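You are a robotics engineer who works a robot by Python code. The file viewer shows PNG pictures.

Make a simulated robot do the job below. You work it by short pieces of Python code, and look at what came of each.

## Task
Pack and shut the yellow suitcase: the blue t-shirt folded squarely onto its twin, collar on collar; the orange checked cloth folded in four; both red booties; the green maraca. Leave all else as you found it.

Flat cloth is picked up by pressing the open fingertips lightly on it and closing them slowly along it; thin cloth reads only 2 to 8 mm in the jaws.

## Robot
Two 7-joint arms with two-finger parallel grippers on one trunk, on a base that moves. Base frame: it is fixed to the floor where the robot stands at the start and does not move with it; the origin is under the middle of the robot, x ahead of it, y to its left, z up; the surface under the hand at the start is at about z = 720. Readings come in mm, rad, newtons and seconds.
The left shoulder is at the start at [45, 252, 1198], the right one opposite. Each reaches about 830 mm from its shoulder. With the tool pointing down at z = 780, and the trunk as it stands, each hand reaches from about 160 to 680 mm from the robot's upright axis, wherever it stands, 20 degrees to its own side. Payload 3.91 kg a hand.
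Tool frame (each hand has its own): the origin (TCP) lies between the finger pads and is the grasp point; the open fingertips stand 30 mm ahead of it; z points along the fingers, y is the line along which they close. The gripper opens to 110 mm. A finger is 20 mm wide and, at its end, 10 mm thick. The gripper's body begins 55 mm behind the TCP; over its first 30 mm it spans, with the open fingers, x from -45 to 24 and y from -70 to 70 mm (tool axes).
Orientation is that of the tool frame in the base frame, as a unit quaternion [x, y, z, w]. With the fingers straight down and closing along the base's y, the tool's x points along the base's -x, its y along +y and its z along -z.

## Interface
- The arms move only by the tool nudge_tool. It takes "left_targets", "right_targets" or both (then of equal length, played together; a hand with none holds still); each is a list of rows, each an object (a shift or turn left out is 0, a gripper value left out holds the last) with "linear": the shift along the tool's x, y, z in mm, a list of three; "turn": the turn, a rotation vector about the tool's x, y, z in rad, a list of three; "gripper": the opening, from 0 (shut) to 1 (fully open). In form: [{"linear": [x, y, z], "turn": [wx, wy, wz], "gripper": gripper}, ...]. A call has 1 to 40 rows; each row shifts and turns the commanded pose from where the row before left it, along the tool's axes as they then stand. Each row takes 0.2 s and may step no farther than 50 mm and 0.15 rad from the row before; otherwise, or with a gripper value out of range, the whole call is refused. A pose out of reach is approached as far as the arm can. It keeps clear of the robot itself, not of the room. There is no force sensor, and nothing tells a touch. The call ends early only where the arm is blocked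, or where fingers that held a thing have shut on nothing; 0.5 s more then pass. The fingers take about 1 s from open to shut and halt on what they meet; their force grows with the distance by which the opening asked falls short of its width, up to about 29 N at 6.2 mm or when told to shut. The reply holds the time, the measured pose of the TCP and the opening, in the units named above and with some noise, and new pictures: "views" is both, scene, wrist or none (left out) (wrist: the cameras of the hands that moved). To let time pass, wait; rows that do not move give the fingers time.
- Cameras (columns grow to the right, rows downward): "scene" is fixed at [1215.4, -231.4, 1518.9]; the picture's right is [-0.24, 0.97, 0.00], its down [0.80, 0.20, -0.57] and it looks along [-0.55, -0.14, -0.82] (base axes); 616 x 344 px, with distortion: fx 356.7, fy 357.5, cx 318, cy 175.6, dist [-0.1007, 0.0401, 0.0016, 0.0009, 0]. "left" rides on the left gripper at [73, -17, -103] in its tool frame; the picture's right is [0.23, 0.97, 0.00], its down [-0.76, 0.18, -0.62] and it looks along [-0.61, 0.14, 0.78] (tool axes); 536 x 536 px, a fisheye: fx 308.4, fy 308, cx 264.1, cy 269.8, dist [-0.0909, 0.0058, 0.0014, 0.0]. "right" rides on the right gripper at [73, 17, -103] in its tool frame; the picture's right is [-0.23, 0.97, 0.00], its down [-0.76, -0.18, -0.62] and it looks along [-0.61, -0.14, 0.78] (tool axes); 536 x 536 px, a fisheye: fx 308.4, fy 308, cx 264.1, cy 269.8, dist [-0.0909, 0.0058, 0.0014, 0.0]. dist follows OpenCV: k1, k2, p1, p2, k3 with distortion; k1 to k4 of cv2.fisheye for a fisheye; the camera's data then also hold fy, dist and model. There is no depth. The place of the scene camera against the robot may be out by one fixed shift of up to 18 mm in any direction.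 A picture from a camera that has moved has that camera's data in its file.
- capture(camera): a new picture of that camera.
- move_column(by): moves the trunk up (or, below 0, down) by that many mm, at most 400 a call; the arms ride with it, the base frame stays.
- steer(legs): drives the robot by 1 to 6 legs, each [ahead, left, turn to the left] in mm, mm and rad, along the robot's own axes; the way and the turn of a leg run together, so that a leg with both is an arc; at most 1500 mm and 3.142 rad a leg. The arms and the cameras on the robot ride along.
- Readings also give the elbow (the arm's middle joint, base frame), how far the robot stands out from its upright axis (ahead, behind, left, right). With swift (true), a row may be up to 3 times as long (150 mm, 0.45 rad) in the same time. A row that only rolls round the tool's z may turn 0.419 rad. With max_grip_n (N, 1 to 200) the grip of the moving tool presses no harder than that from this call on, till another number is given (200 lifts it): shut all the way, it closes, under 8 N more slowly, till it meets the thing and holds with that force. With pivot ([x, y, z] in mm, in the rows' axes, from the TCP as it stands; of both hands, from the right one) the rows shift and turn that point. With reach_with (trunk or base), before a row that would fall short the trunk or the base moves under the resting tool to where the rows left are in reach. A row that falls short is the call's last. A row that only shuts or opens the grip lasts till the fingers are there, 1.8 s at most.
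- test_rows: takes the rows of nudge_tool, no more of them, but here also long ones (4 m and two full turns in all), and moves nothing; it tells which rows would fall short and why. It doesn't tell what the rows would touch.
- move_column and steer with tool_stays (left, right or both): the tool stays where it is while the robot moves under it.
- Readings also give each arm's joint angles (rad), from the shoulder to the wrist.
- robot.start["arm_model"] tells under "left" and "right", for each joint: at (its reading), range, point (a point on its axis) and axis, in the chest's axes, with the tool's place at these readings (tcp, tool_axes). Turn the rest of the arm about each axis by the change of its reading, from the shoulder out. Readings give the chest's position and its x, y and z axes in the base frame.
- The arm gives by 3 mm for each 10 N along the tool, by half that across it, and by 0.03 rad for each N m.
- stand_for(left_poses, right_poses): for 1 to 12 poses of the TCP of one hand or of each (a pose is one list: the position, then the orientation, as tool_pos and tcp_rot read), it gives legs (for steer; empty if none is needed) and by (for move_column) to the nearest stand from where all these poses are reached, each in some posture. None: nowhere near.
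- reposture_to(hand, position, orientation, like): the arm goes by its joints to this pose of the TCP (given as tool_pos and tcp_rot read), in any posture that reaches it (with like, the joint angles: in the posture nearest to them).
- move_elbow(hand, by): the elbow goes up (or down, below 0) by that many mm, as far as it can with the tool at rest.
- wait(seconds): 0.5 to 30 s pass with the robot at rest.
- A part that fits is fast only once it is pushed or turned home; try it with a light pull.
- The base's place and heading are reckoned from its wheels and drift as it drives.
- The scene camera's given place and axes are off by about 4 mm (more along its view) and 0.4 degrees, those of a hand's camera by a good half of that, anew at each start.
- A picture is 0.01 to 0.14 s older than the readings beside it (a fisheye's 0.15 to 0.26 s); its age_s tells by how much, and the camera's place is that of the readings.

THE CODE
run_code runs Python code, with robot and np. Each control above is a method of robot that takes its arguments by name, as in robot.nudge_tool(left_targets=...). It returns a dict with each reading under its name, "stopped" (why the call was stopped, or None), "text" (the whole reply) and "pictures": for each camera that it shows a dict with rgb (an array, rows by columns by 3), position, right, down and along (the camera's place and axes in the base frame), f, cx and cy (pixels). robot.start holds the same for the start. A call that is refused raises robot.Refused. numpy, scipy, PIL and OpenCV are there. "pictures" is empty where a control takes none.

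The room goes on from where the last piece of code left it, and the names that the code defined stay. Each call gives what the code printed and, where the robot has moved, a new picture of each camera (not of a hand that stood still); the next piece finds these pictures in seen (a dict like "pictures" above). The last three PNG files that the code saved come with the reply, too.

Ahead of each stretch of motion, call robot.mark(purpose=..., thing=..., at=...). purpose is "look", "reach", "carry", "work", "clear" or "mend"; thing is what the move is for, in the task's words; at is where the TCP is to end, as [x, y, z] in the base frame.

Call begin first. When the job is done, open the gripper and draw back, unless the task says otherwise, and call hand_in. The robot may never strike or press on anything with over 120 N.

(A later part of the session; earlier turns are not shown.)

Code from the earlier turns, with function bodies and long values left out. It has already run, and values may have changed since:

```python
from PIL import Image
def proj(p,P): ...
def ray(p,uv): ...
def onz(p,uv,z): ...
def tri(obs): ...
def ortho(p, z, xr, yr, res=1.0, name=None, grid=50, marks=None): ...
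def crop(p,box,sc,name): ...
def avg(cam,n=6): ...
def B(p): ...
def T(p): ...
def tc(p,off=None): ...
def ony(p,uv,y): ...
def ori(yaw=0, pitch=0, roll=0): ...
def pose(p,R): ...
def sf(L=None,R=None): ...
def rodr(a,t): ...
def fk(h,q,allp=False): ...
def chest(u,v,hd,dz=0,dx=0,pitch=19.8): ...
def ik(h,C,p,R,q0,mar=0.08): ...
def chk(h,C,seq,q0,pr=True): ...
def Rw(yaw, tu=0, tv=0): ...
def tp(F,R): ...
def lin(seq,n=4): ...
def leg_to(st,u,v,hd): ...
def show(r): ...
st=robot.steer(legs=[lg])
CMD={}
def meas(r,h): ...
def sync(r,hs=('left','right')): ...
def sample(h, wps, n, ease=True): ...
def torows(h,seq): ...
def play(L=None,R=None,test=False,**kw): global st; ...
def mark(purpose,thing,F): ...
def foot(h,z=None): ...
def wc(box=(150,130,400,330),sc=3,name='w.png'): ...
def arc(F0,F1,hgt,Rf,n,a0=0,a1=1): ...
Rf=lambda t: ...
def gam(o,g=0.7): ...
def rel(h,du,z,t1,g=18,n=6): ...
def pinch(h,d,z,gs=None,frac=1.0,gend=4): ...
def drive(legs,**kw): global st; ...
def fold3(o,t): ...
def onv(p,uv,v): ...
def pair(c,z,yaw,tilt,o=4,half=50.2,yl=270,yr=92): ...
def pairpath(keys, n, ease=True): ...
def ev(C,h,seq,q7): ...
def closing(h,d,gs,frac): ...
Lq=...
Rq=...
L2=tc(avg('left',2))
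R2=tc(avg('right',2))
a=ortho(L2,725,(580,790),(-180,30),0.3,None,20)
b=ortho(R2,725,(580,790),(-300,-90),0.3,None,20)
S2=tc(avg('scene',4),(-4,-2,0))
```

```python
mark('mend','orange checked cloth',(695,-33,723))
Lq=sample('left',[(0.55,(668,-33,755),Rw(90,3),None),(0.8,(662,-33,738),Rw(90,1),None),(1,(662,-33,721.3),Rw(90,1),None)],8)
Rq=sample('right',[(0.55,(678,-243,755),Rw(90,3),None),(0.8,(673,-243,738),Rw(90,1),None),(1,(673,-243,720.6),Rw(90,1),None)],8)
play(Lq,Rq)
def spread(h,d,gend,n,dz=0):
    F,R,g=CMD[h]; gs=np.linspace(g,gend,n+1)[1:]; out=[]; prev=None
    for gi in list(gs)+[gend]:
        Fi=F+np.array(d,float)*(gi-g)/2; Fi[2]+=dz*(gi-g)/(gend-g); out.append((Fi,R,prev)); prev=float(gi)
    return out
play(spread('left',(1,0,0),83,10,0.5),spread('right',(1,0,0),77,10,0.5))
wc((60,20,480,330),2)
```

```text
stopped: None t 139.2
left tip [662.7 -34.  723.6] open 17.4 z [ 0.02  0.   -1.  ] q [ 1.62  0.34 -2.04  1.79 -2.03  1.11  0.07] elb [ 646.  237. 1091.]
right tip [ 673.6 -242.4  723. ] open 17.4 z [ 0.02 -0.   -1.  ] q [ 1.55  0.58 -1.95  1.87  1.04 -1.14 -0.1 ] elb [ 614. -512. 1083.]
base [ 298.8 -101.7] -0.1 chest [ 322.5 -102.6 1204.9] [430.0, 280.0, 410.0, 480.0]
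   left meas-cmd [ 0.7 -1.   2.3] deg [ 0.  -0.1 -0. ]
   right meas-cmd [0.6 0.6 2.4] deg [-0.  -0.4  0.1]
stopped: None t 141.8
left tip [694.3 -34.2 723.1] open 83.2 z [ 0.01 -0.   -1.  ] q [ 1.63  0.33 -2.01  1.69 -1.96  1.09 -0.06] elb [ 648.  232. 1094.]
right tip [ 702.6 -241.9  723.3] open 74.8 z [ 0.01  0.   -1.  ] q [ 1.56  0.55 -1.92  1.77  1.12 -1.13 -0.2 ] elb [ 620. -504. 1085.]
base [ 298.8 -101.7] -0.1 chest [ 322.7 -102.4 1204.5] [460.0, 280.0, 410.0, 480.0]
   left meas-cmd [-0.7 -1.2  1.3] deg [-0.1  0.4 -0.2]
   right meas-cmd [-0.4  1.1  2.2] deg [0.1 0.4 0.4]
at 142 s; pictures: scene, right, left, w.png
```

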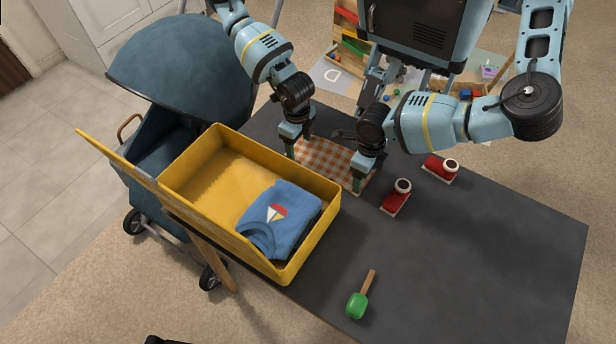

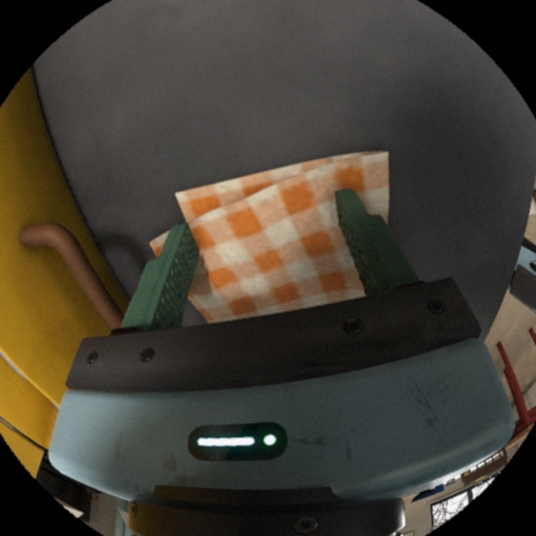

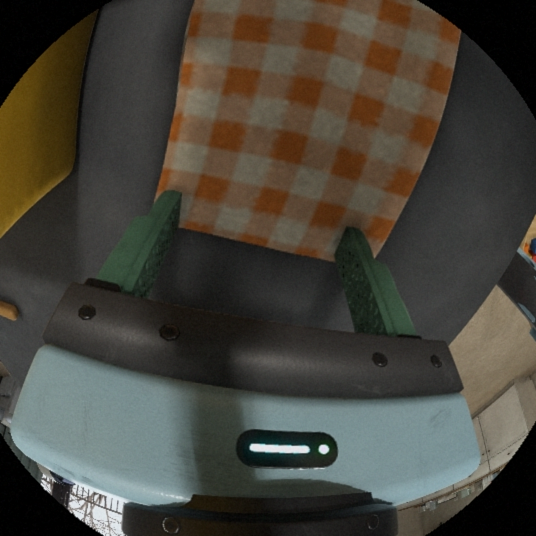

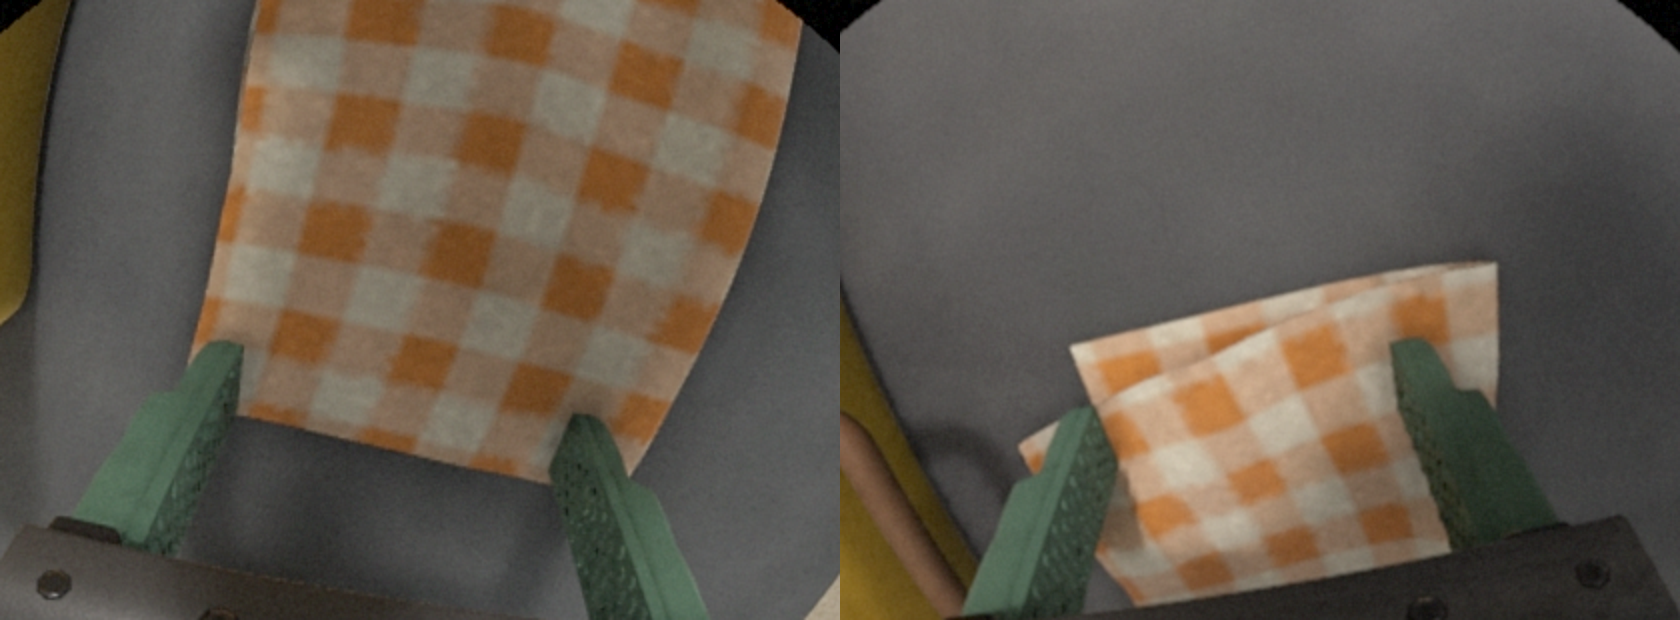

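```python
L2=tc(avg('left',2)); R2=tc(avg('right',2))
a=ortho(L2,724,(600,790),(-180,30),0.3,None,20)
b=ortho(R2,724,(600,790),(-300,-90),0.3,None,20)
Image.fromarray(gam(np.hstack([a,b]))).save('o2.png')
qL=np.array(st['left_joint angles']);qR=np.array(st['right_joint angles'])
C=chest(298.8,-101.7,-0.1)
chk('left',C,[tp((720,-100,790),Rw(130)),tp((735,-228,722),Rw(180)),tp((735,-130,790),Rw(180,0,-15)),tp((735,-75,736),Rw(180,0,-35))],qL)
chk('right',C,[tp((670,-240,790),Rw(45)),tp((650,-238,722),Rw(0,12)),tp((648,-130,790),Rw(0,12,-15)),tp((645,-75,736),Rw(0,12,-35)),tp((645,-20,730),Rw(0,12,-5))],qR)
```

```text
l [ 720. -100.  820.] err 0.0 0.0 [ 1.68  0.19 -1.85  1.59 -1.82  1.26  0.59] elbow [ 661.  186. 1111.]
l [ 735. -228.  752.] err 0.0 0.0 [ 1.46 -0.26 -1.8   0.89 -1.86  1.22  1.26] elbow [ 620.   35. 1055.]
l [ 735.  -122.2  819. ] err 0.0 0.0 [ 1.55  0.28 -1.69  1.58 -1.87  1.11  1.34] elbow [ 645.  213. 1076.]
l [735.  -57.8 760.6] err 0.0 0.0 [ 1.32  0.55 -1.6   1.57 -1.72  0.72  0.9 ] elbow [ 587.  298. 1028.]
r [ 670. -240.  820.] err 0.0 0.0 [ 1.57  0.64 -1.78  2.    1.14 -1.33  0.66] elbow [ 605. -529. 1096.]
r [ 643.8 -238.   751.3] err 0.0 0.0 [ 1.24  0.65 -1.69  2.03  0.62 -1.36  1.53] elbow [ 557. -532. 1018.]
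r [ 642.  -122.2  818.3] err 0.0 0.0 [ 1.34  0.17 -1.64  1.85  0.8  -1.86  1.7 ] elbow [ 617. -381. 1014.]
r [639.9 -57.8 760. ] err 0.0 0.0 [ 1.29 -0.26 -1.82  1.19  0.85 -1.93  1.66] elbow [ 591. -242. 1008.]
r [638.8 -17.4 759.2] err 0.0 0.0 [ 1.28 -0.06 -1.72  1.52  0.73 -1.56  1.68] elbow [ 602. -305.  997.]
at 142 s; pictures: o2.png
```

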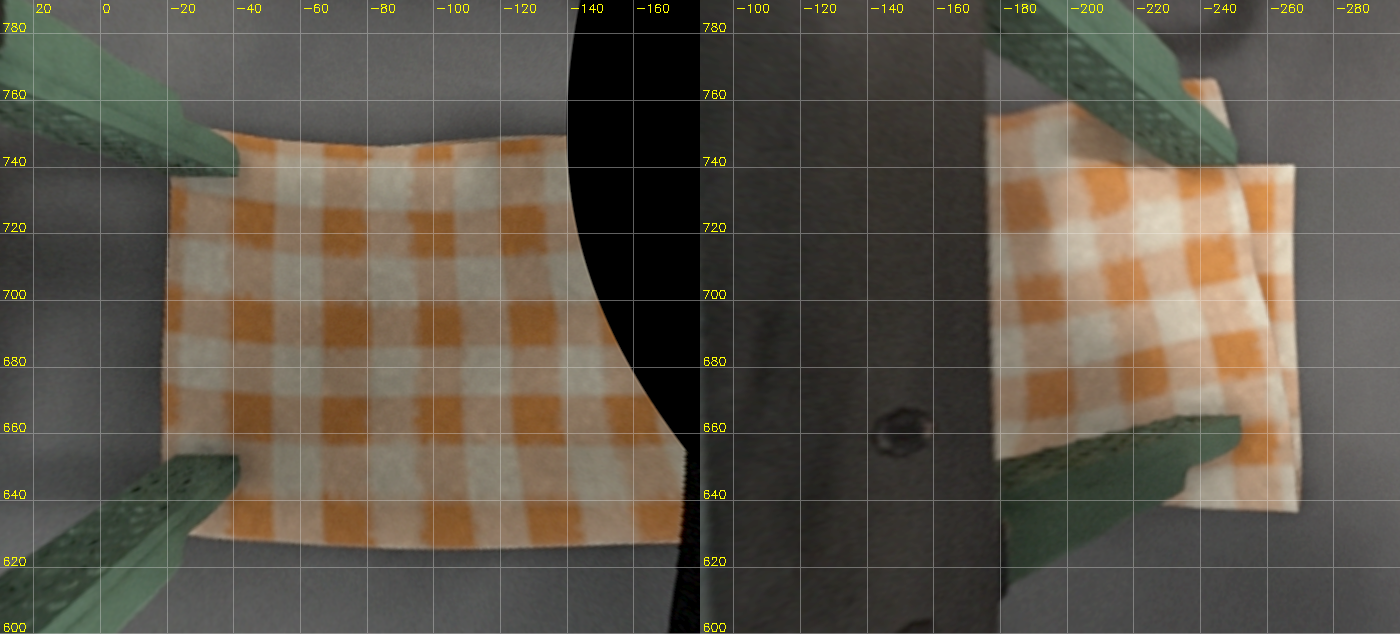

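```python
mark('reach','orange checked cloth',(703,-238,722))
Lq=sample('left',[(0.15,(695,-36,752),Rw(92),80),(0.55,(700,-135,780),Rw(146),50),(0.88,(703,-232,765),Rw(180),40),(1,(703,-238,742),Rw(180),40)],19)
Rq=sample('right',[(0.15,(700,-243,752),Rw(90),72),(0.6,(595,-280,790),Rw(42),45),(1,(570,-290,795),Rw(0),40)],19)
r=play(Lq,Rq,test=True)
chk('right',C,[tp(a,b) for a,b,_ in Rq[::4]+Rq[-1:]],qR)
```

```text
left 19 rows; max step 23.3 mm 0.159 rad
right 19 rows; max step 22.6 mm 0.126 rad
every row is in reach
r [ 702.4 -243.   758.2] err 0.0 0.0 [ 1.57  0.55 -1.92  1.77  1.13 -1.14 -0.2 ] elbow [ 616. -505. 1088.]
r [ 693.8 -244.6  789.8] err 0.0 0.0 [ 1.61  0.59 -1.88  1.86  1.16 -1.2  -0.07] elbow [ 615. -517. 1102.]
r [ 622.9 -269.6  814.1] err 0.0 0.0 [ 1.55  0.75 -1.84  2.17  1.04 -1.31  0.53] elbow [ 581. -561. 1097.]
r [ 583.1 -284.7  822.5] err 0.0 0.0 [ 1.46  0.84 -1.78  2.31  0.96 -1.39  1.06] elbow [ 554. -583. 1085.]
r [ 570.9 -289.6  824.8] err 0.0 0.0 [ 1.39  0.88 -1.73  2.35  0.93 -1.43  1.43] elbow [ 541. -591. 1076.]
r [ 570. -290.  825.] err 0.0 0.0 [ 1.37  0.88 -1.71  2.36  0.92 -1.44  1.55] elbow [ 538. -592. 1073.]
at 142 s; pictures: scene
```

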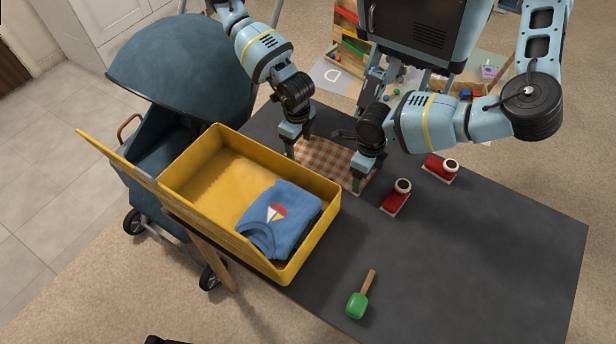

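```python
Lq=sample('left',[(0.13,(695,-36,750),Rw(94),80),(0.55,(701,-130,780),Rw(142),50),(0.88,(703,-232,765),Rw(178),40),(1,(703,-238,742),Rw(180),40)],19)
Rq=sample('right',[(0.13,(700,-243,750),Rw(90),72),(0.6,(590,-266,790),Rw(42),45),(1,(568,-268,795),Rw(0),40)],19)
play(Lq,Rq)
L2=tc(avg('left',2))
Image.fromarray(gam(ortho(L2,724,(610,790),(-300,0),0.25,None,20,foot('left')))).save('o2.png')
```

```text
stopped: None t 146.0
left tip [ 703.8 -238.   742. ] open 41.2 z [-0. -0. -1.] q [ 1.48 -0.23 -1.78  1.08 -1.91  1.29  1.4 ] elb [ 627.   46. 1056.]
right tip [ 568.3 -268.   794.9] open 41.5 z [ 0. -0. -1.] q [ 1.38  0.8  -1.72  2.35  0.92 -1.48  1.62] elb [ 559. -572. 1063.]
base [ 298.8 -101.7] -0.1 chest [ 323.7 -102.6 1204.3] [510.0, 280.0, 320.0, 540.0]
   left meas-cmd [0.8 0.  0. ] deg [-0.2  0.1  0.2]
   right meas-cmd [ 0.3  0.  -0.1] deg [-0.2 -0.3  0.3]
at 146 s; pictures: scene, right, left, o2.png
```

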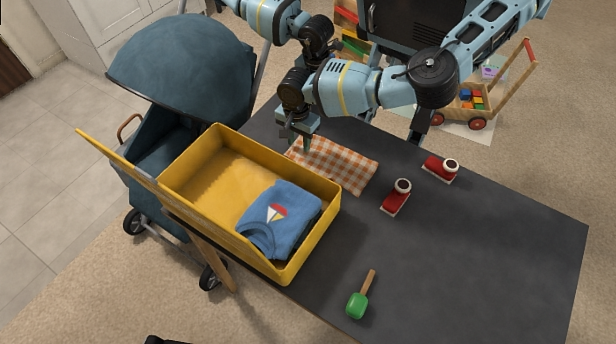

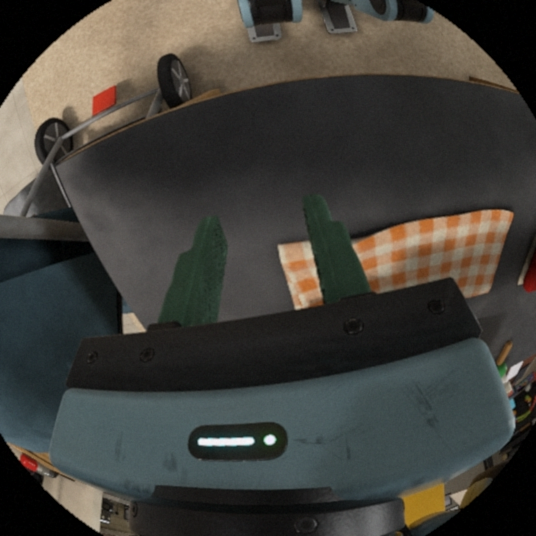

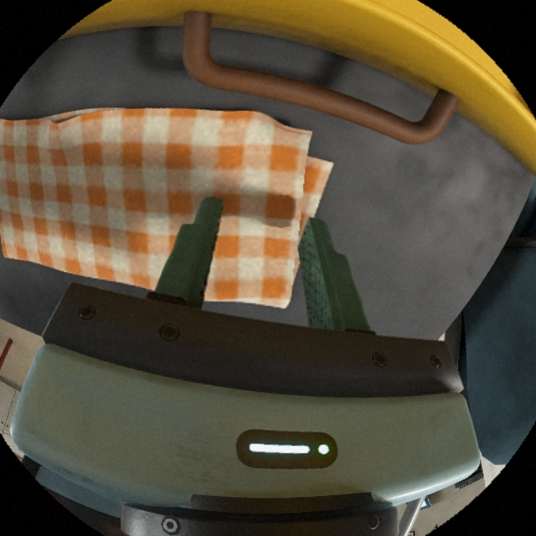

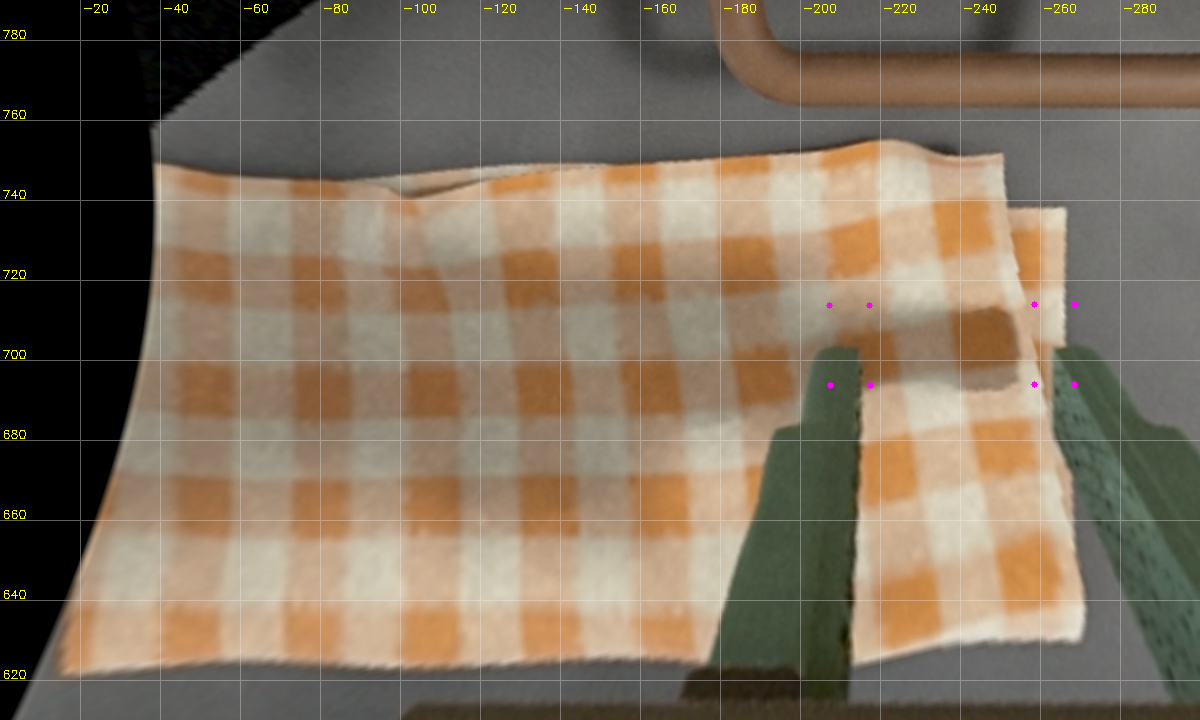

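```python
play(sample('left',[(1,(704,-235.5,719.6),Rw(180),None)],4),None)
mark('work','orange checked cloth',(704,-220,722))
F,R,g=CMD['left']; gs=[36.8,33.6,30.4,27.2,24,20.8]; seq=[]; prev=None
for gi in gs+[gs[-1]]:
    seq.append((F+np.array([0,1,0])*0.9*(g-gi)/2,R,prev)); prev=gi
play(seq,None)
crop(robot.capture(camera='left')['pictures']['left'],(130,80,380,330),4,'c.png')
```

```text
stopped: None t 147.8
left tip [ 704.8 -235.6  722.3] open 39.7 z [ 0.01 -0.01 -1.  ] q [ 1.45 -0.24 -1.8   1.03 -1.93  1.25  1.38] elb [ 621.   43. 1047.]
right tip [ 568.1 -267.2  794.8] open 41.5 z [ 0. -0. -1.] q [ 1.38  0.8  -1.72  2.35  0.92 -1.48  1.61] elb [ 559. -572. 1063.]
base [ 298.8 -101.7] 0.1 chest [ 323.2 -102.2 1204.1] [510.0, 280.0, 320.0, 540.0]
   left meas-cmd [ 0.8 -0.1  2.7] deg [-0.4 -0.3  0. ]
stopped: None t 149.7
left tip [ 704.5 -228.8  722.4] open 19.4 z [ 0.   -0.01 -1.  ] q [ 1.45 -0.21 -1.8   1.07 -1.93  1.25  1.39] elb [ 624.   52. 1047.]
right tip [ 568.3 -267.6  794.8] open 41.5 z [ 0. -0. -1.] q [ 1.38  0.8  -1.72  2.35  0.92 -1.48  1.61] elb [ 559. -572. 1063.]
base [ 298.8 -101.7] -0.1 chest [ 323.3 -102.7 1204.1] [510.0, 280.0, 320.0, 540.0]
   left meas-cmd [ 0.5 -1.9  2.8] deg [-0.4 -0.2  0.2]
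at 150 s; pictures: scene, left, c.png
```

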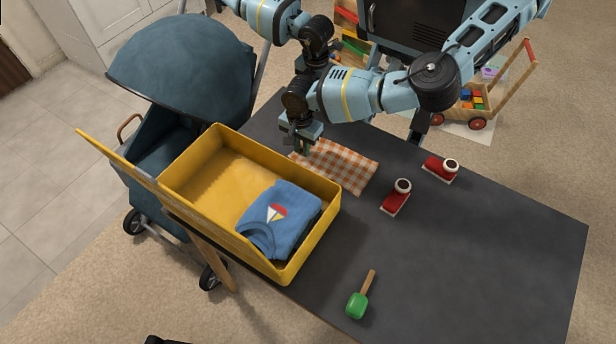

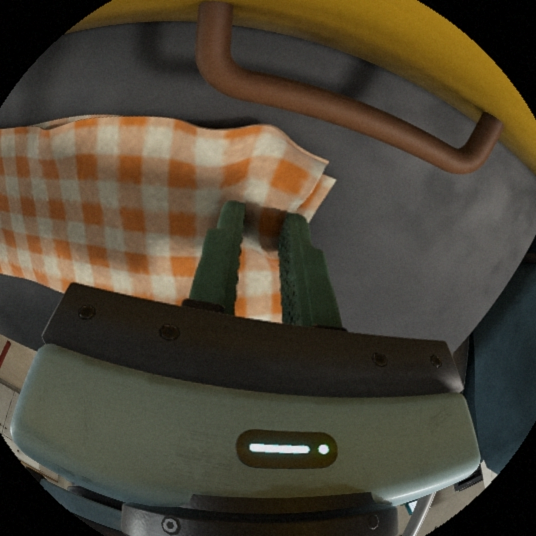

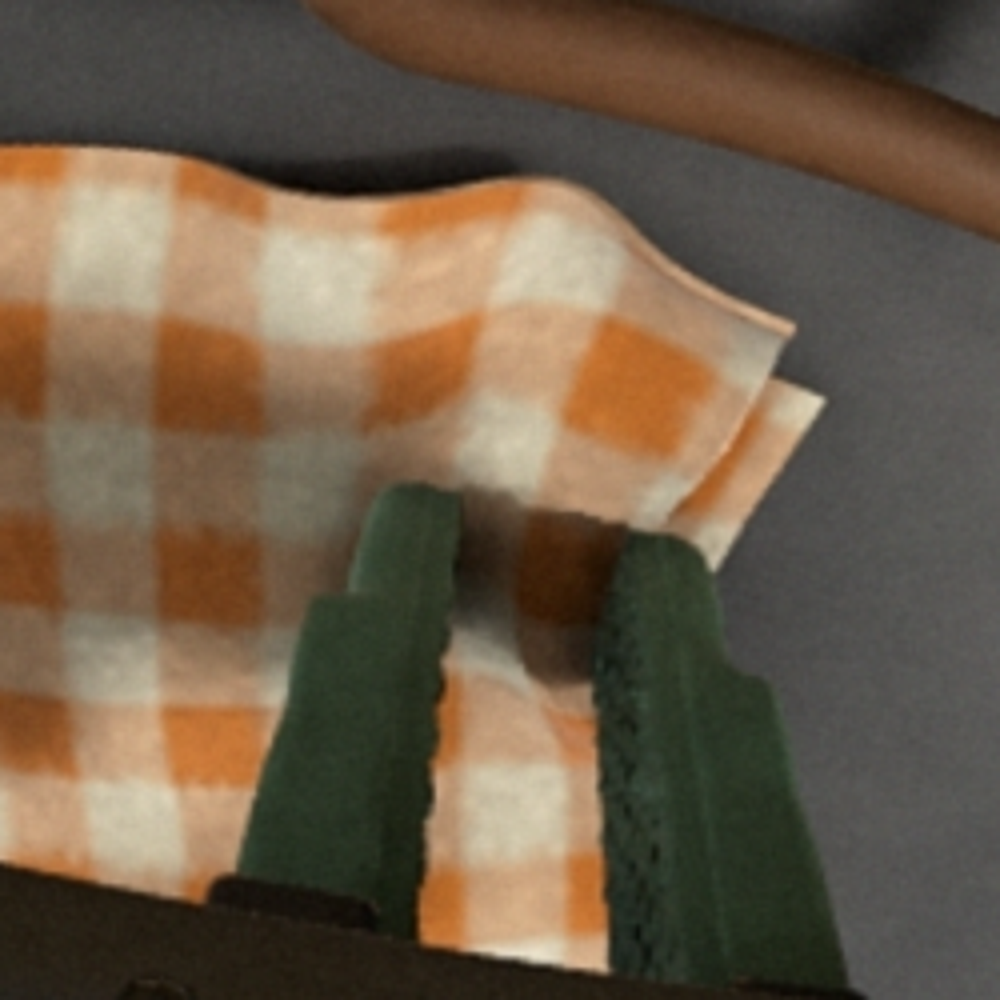

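```python
F,R,g=CMD['left']; seq=[]; prev=None
for gi in [17,13,0,0,0]:
    seq.append((F+np.array([0,1,0])*0.7*(g-max(gi,5))/2,R,prev)); prev=gi
play(seq,None)
crop(robot.capture(camera='left')['pictures']['left'],(130,80,380,330),4,'c.png')
```

```text
stopped: None t 151.7
left tip [ 704.7 -222.9  722.5] open 2.3 z [ 0. -0. -1.] q [ 1.45 -0.19 -1.8   1.09 -1.93  1.25  1.39] elb [ 626.   57. 1047.]
right tip [ 568.4 -267.4  794.9] open 41.5 z [ 0. -0. -1.] q [ 1.38  0.8  -1.72  2.35  0.92 -1.48  1.61] elb [ 559. -572. 1063.]
base [ 298.8 -101.7] -0.1 chest [ 323.3 -102.6 1204.1] [510.0, 280.0, 320.0, 540.0]
   left meas-cmd [ 0.7 -1.5  2.9] deg [-0.2 -0.   0. ]
at 152 s; pictures: scene, left, c.png
```

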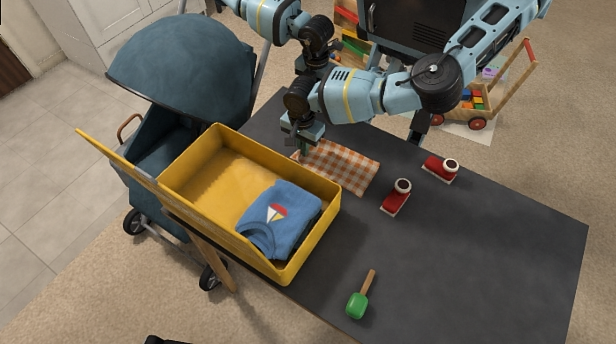

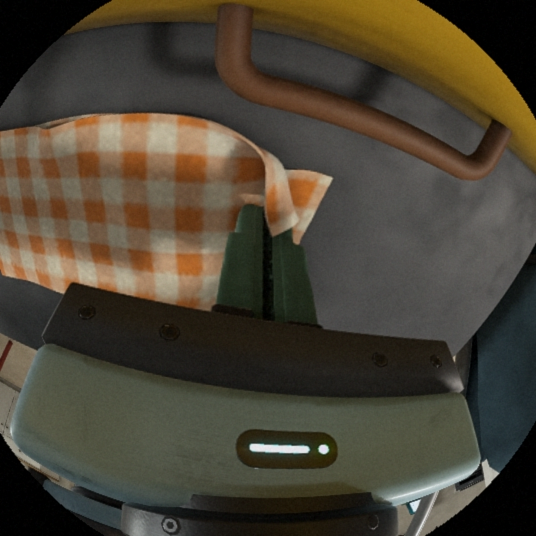

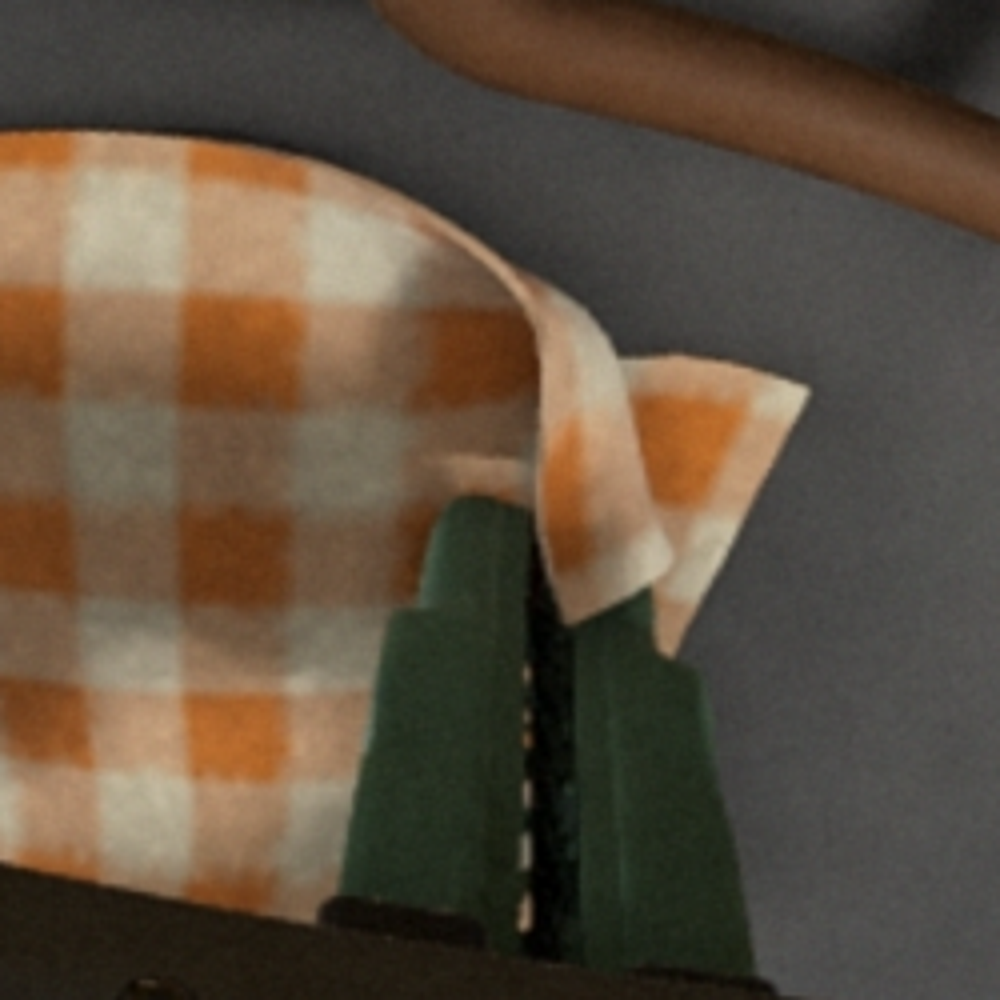

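```python
R2=tc(avg('right',3)); S2=tc(avg('scene',6),(-4,-2,0))
Image.fromarray(gam(R2['rgb'])).crop((230,190,430,330)).resize((1200,840),Image.BICUBIC).save('c.png')
Image.fromarray(gam(S2['rgb'])).crop((270,110,390,210)).resize((1200,1000),Image.BICUBIC).save('c2.png')
```

```text
at 152 s; pictures: c.png, c2.png
```

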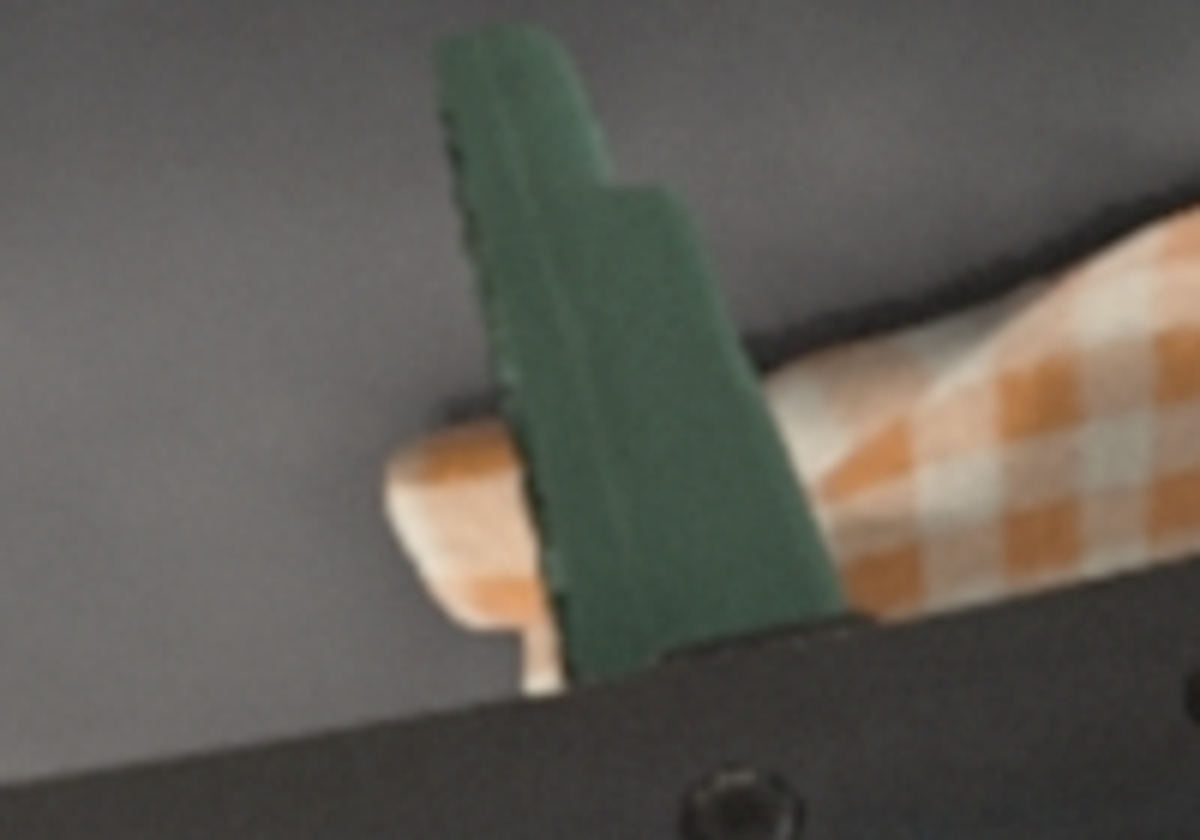

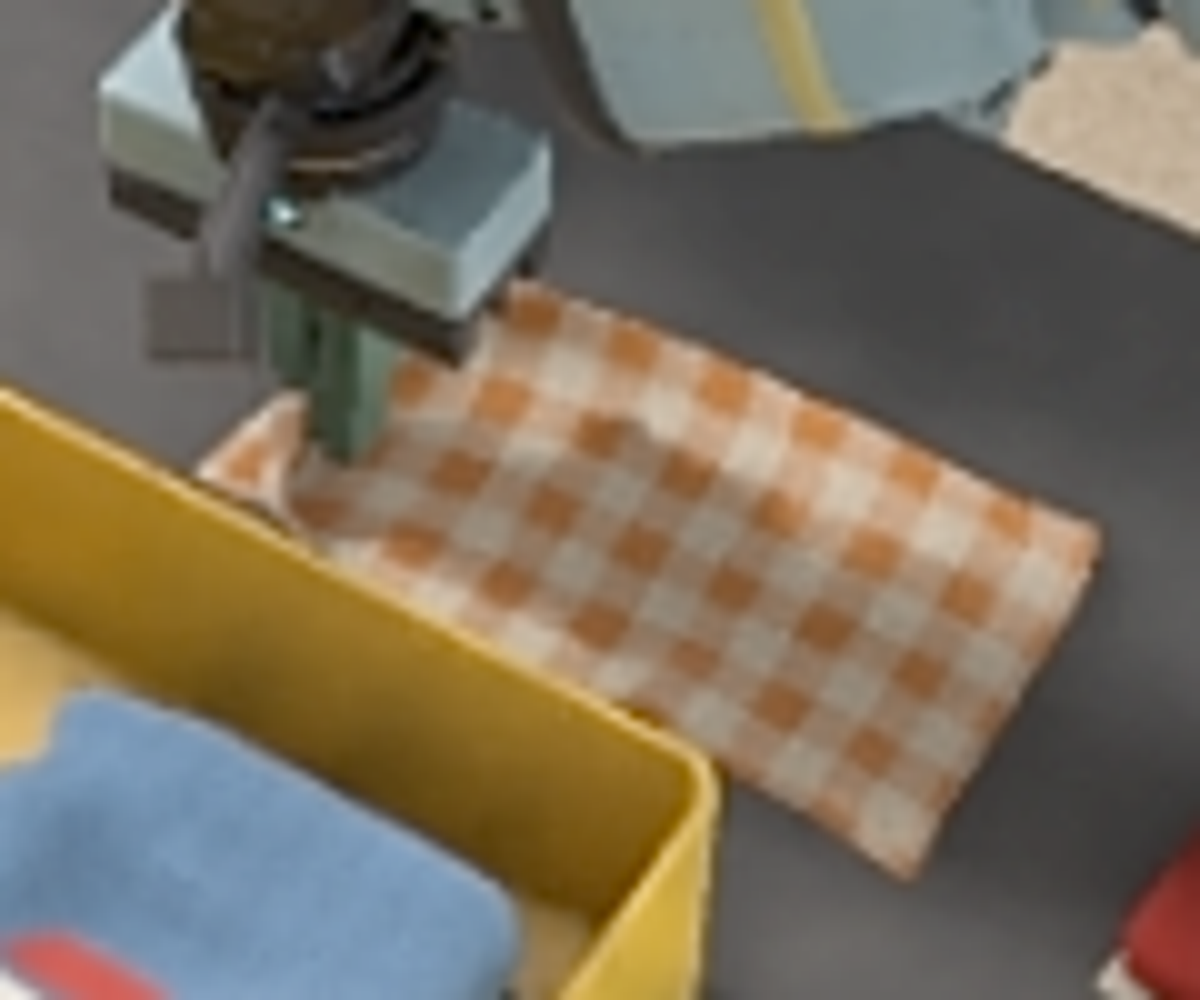

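```python
play(sample('left',[(1,(704,-217,752),Rw(180,0,-4),None)],5),None)
R2=tc(avg('right',3)); S2=tc(avg('scene',6),(-4,-2,0))
crop(robot.capture(camera='left')['pictures']['left'],(130,80,380,330),4,'c.png')
Image.fromarray(gam(S2['rgb'])).crop((270,110,390,210)).resize((960,800),Image.BICUBIC).save('c2.png')
Image.fromarray(gam(R2['rgb'])).crop((230,190,430,330)).resize((1000,700),Image.BICUBIC).save('c3.png')
```

```text
stopped: None t 153.2
left tip [ 704.7 -217.5  752.4] open 2.0 z [ 0.   -0.07 -1.  ] q [ 1.5  -0.1  -1.76  1.26 -1.93  1.25  1.44] elb [ 639.   86. 1058.]
right tip [ 568.7 -267.5  794.9] open 41.5 z [ 0. -0. -1.] q [ 1.38  0.8  -1.72  2.35  0.92 -1.48  1.61] elb [ 559. -572. 1063.]
base [ 298.8 -101.7] -0.1 chest [ 323.7 -102.5 1204.1] [510.0, 280.0, 310.0, 540.0]
   left meas-cmd [ 0.7 -0.5  0.4] deg [ 0.1 -0.   0.1]
at 153 s; pictures: scene, left, c.png, c2.png, c3.png
```

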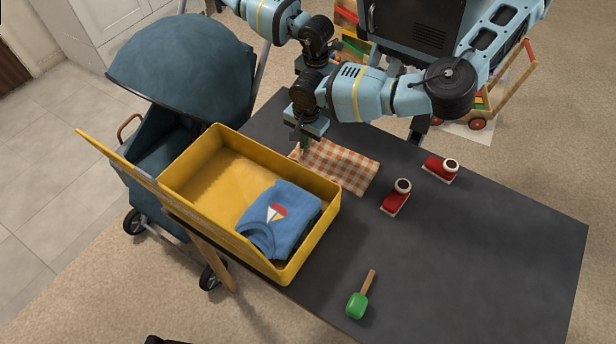

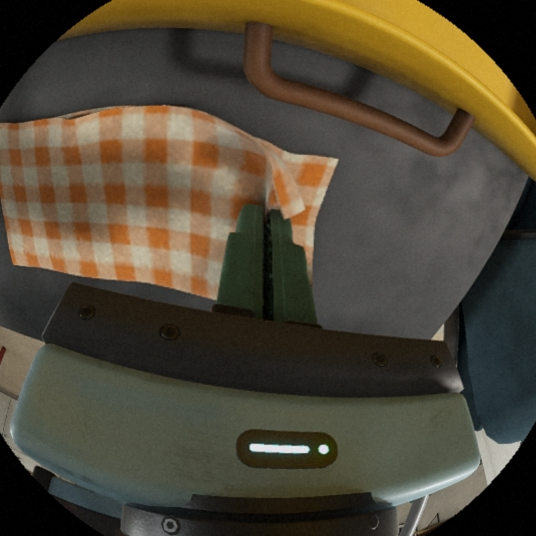

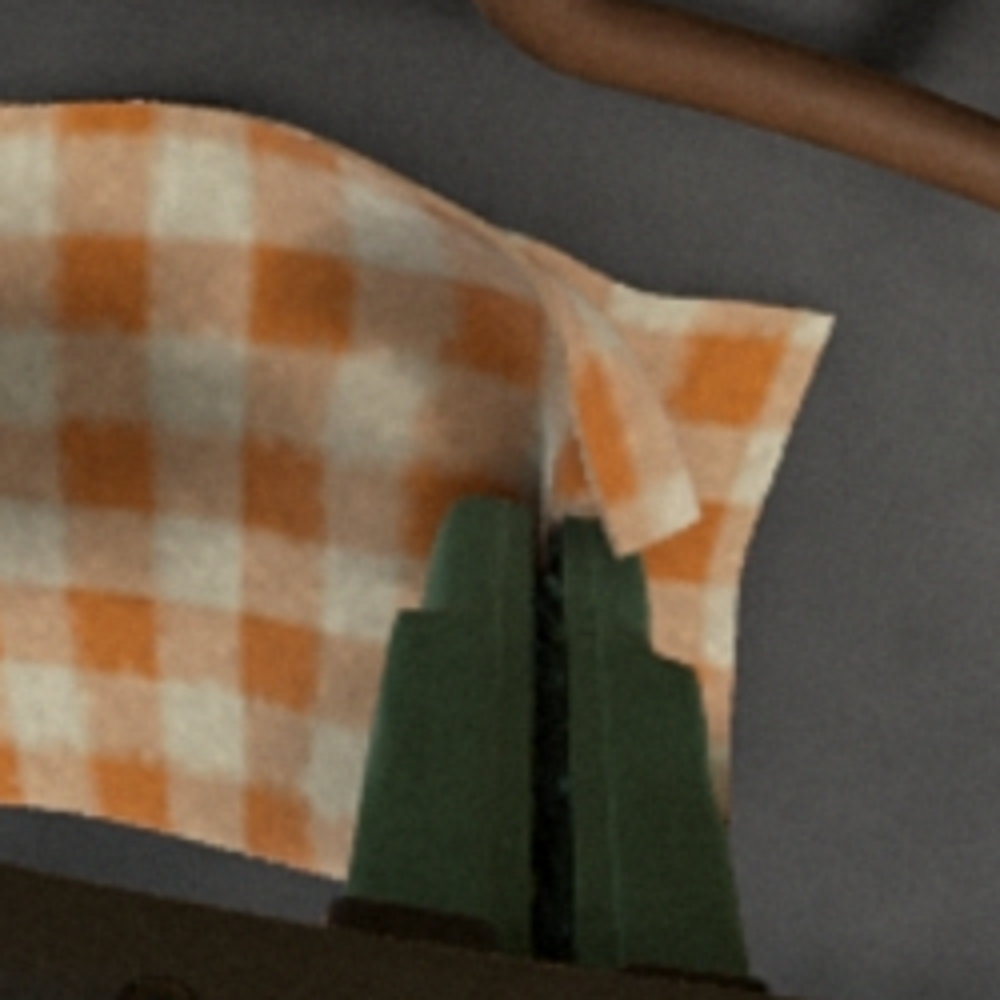

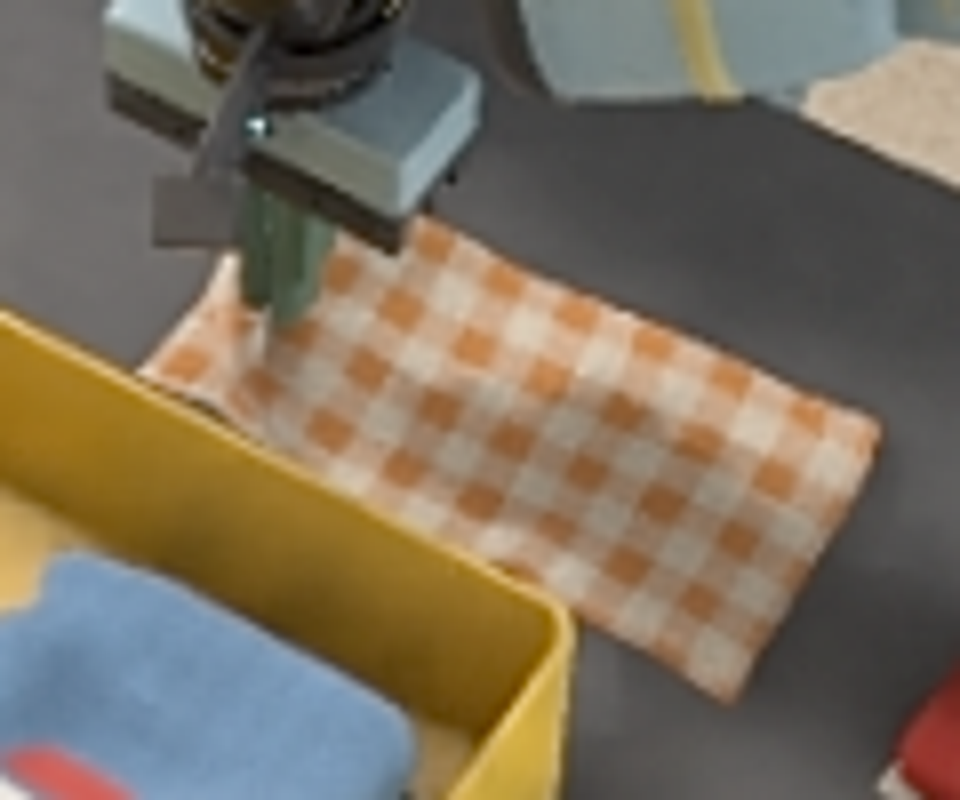

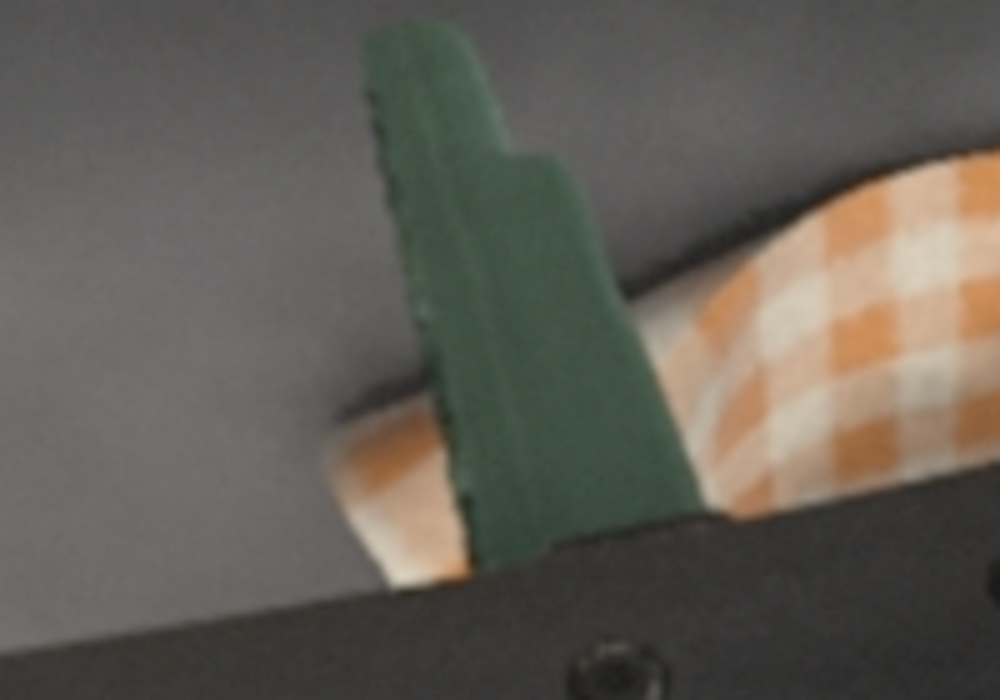

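```python
mark('mend','orange checked cloth',(700,-228,722))
seq=sample('left',[(1,(704,-226,733),Rw(180),None)],4)+[((703,-227,734),Rw(180),30),((702,-228,736),Rw(180),58),((701,-228,737),Rw(180),None)]
play(seq,None)
L2=tc(avg('left',2))
Image.fromarray(gam(ortho(L2,724,(610,790),(-300,0),0.25,None,20,foot('left')))).save('o2.png')
crop(L2,(130,80,380,330),4,'c.png')
```

```text
stopped: None t 155.0
left tip [ 701.5 -228.2  737.4] open 58.3 z [ 0.  0. -1.] q [ 1.48 -0.2  -1.78  1.12 -1.93  1.28  1.42] elb [ 629.   56. 1054.]
right tip [ 568.7 -267.4  794.8] open 41.5 z [ 0. -0. -1.] q [ 1.38  0.8  -1.72  2.35  0.92 -1.48  1.61] elb [ 559. -572. 1063.]
base [ 298.8 -101.7] -0.1 chest [ 323.6 -102.6 1204.1] [510.0, 280.0, 320.0, 540.0]
   left meas-cmd [ 0.5 -0.2  0.4] deg [ 0.  -0.1  0.2]
at 155 s; pictures: scene, left, o2.png, c.png
```

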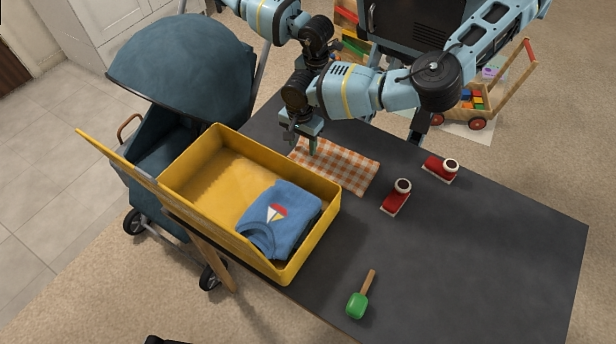

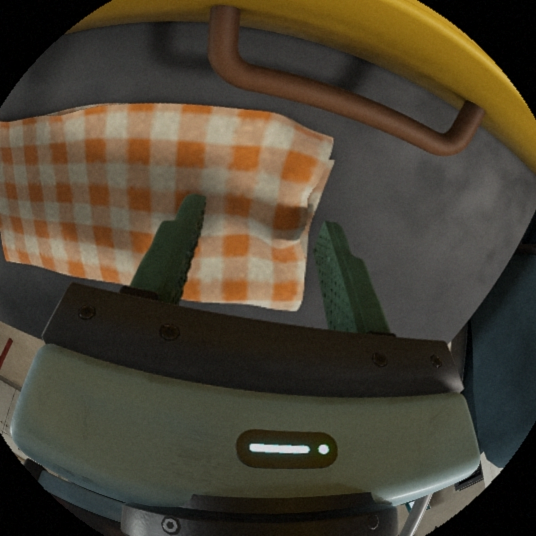

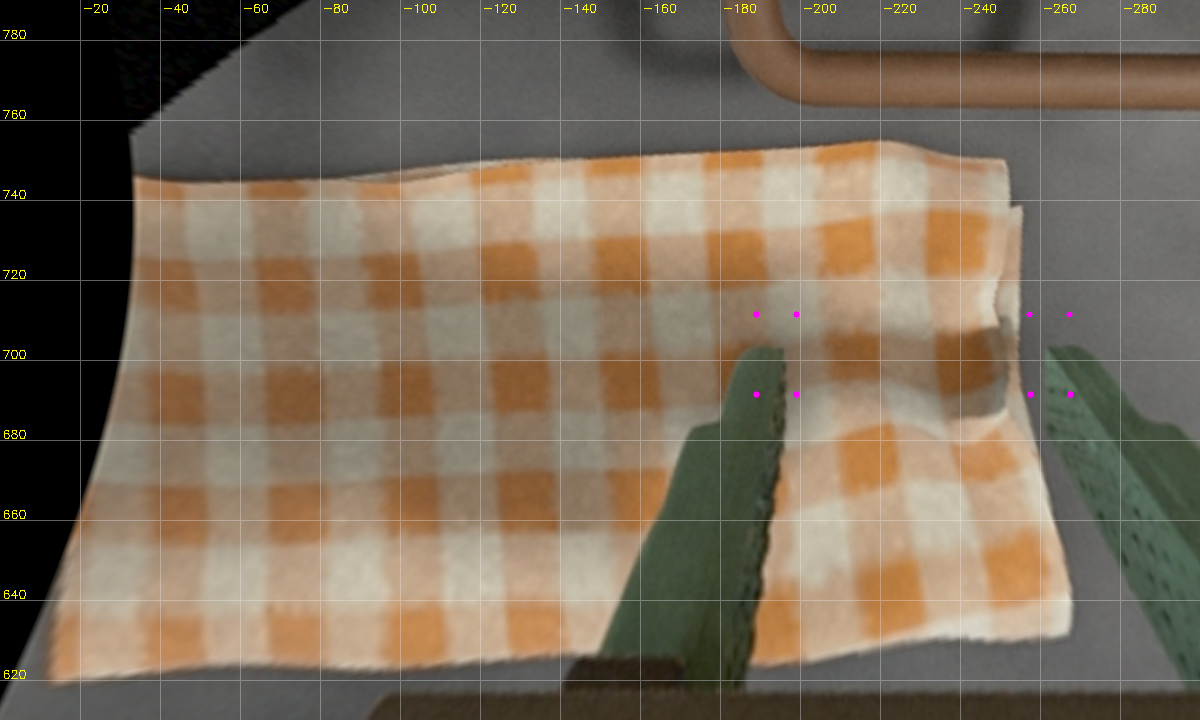

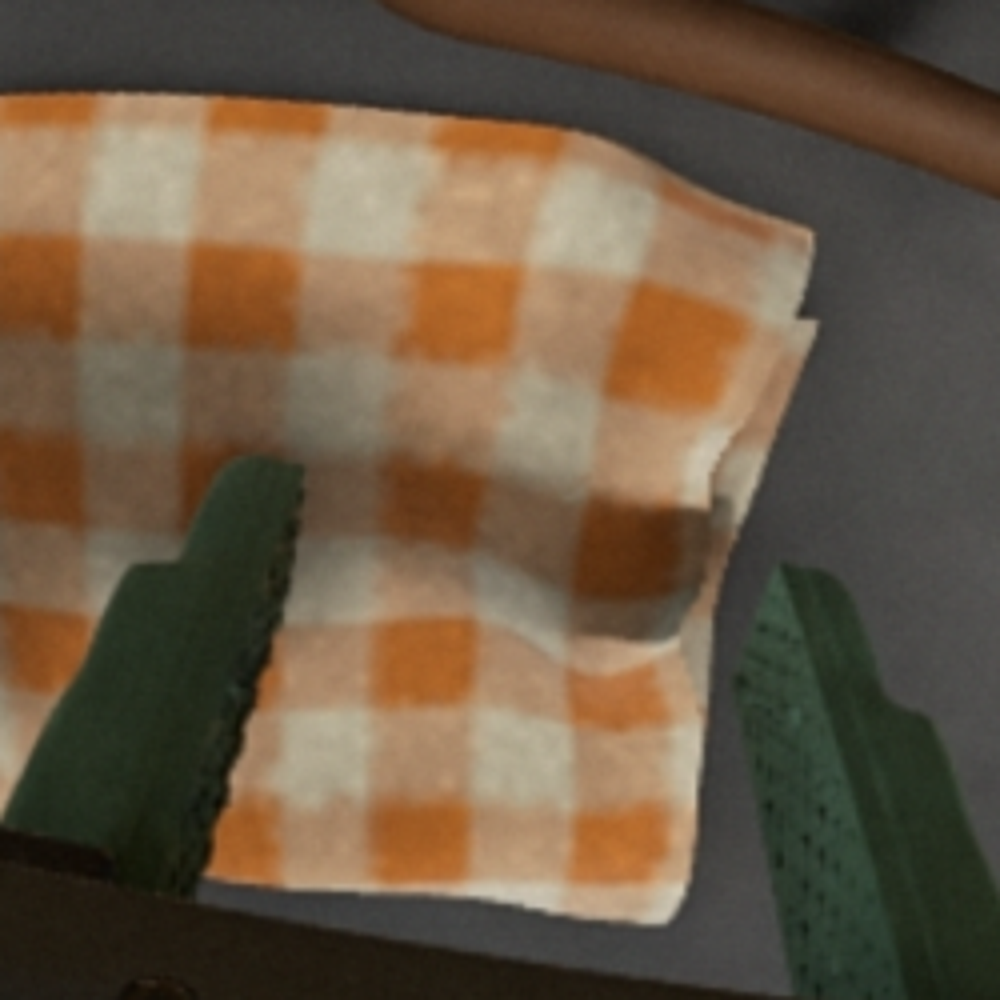

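```python
mark('mend','orange checked cloth',(645,-228,722))
Lq=sample('left',[(0.15,(702,-222,772),Rw(180),None),(0.55,(712,-20,835),Rw(180),None),(1,(720,200,850),Rw(180),None)],17)
Rq=sample('right',[(0.3,(572,-266,795),Rw(0),45),(0.75,(640,-230,775),Rw(0),56),(1,(645,-228,742),Rw(0),56)],17)
r=play(Lq,Rq,test=True)
if 'every row' in r['text']:
    play(Lq,Rq)
    R2=tc(avg('right',2))
    Image.fromarray(gam(ortho(R2,724,(590,770),(-300,0),0.25,None,20,foot('right')))).save('o2.png')
    for t in(-25,-35,-42):
        play(None,arc((645,-203,722),(640,-85,737),55,lambda s_:Rw(0,-6*np.sin(np.pi*s_),t*s_),12),test=True)
```

```text
left 17 rows; max step 49.5 mm 0.000 rad
right 17 rows; max step 18.2 mm 0.000 rad
every row is in reach
stopped: None t 158.8
left tip [719.9 200.5 849.3] open 58.3 z [ 0. -0. -1.] q [ 1.75  1.06 -1.76  1.98 -1.79  1.3   0.96] elb [ 528.  425. 1158.]
right tip [ 645.6 -227.7  741.9] open 55.7 z [-0. -0. -1.] q [ 1.37  0.61 -1.7   1.97  0.97 -1.37  1.46] elb [ 589. -520. 1041.]
base [ 298.8 -101.7] -0.1 chest [ 324.2 -102.5 1203.4] [520.0, 280.0, 600.0, 480.0]
   left meas-cmd [-0.1  0.5 -0.7] deg [-0.1 -0.1  0. ]
   right meas-cmd [ 0.6  0.3 -0.1] deg [-0.2  0.1  0. ]
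right 12 rows; max step 30.9 mm 0.045 rad
every row is in reach
right 12 rows; max step 31.3 mm 0.058 rad
every row is in reach
right 12 rows; max step 31.6 mm 0.067 rad
right hand would fall short: row 12 (row 12: the arm would meet the robot's body; short by 8.0 mm and 0.035 rad; the last pose is in reach with the trunk moved by -50.0 mm; with reach_with the robot looks for a place from which the rows are in reach)
at 159 s; pictures: scene, right, left, o2.png
```

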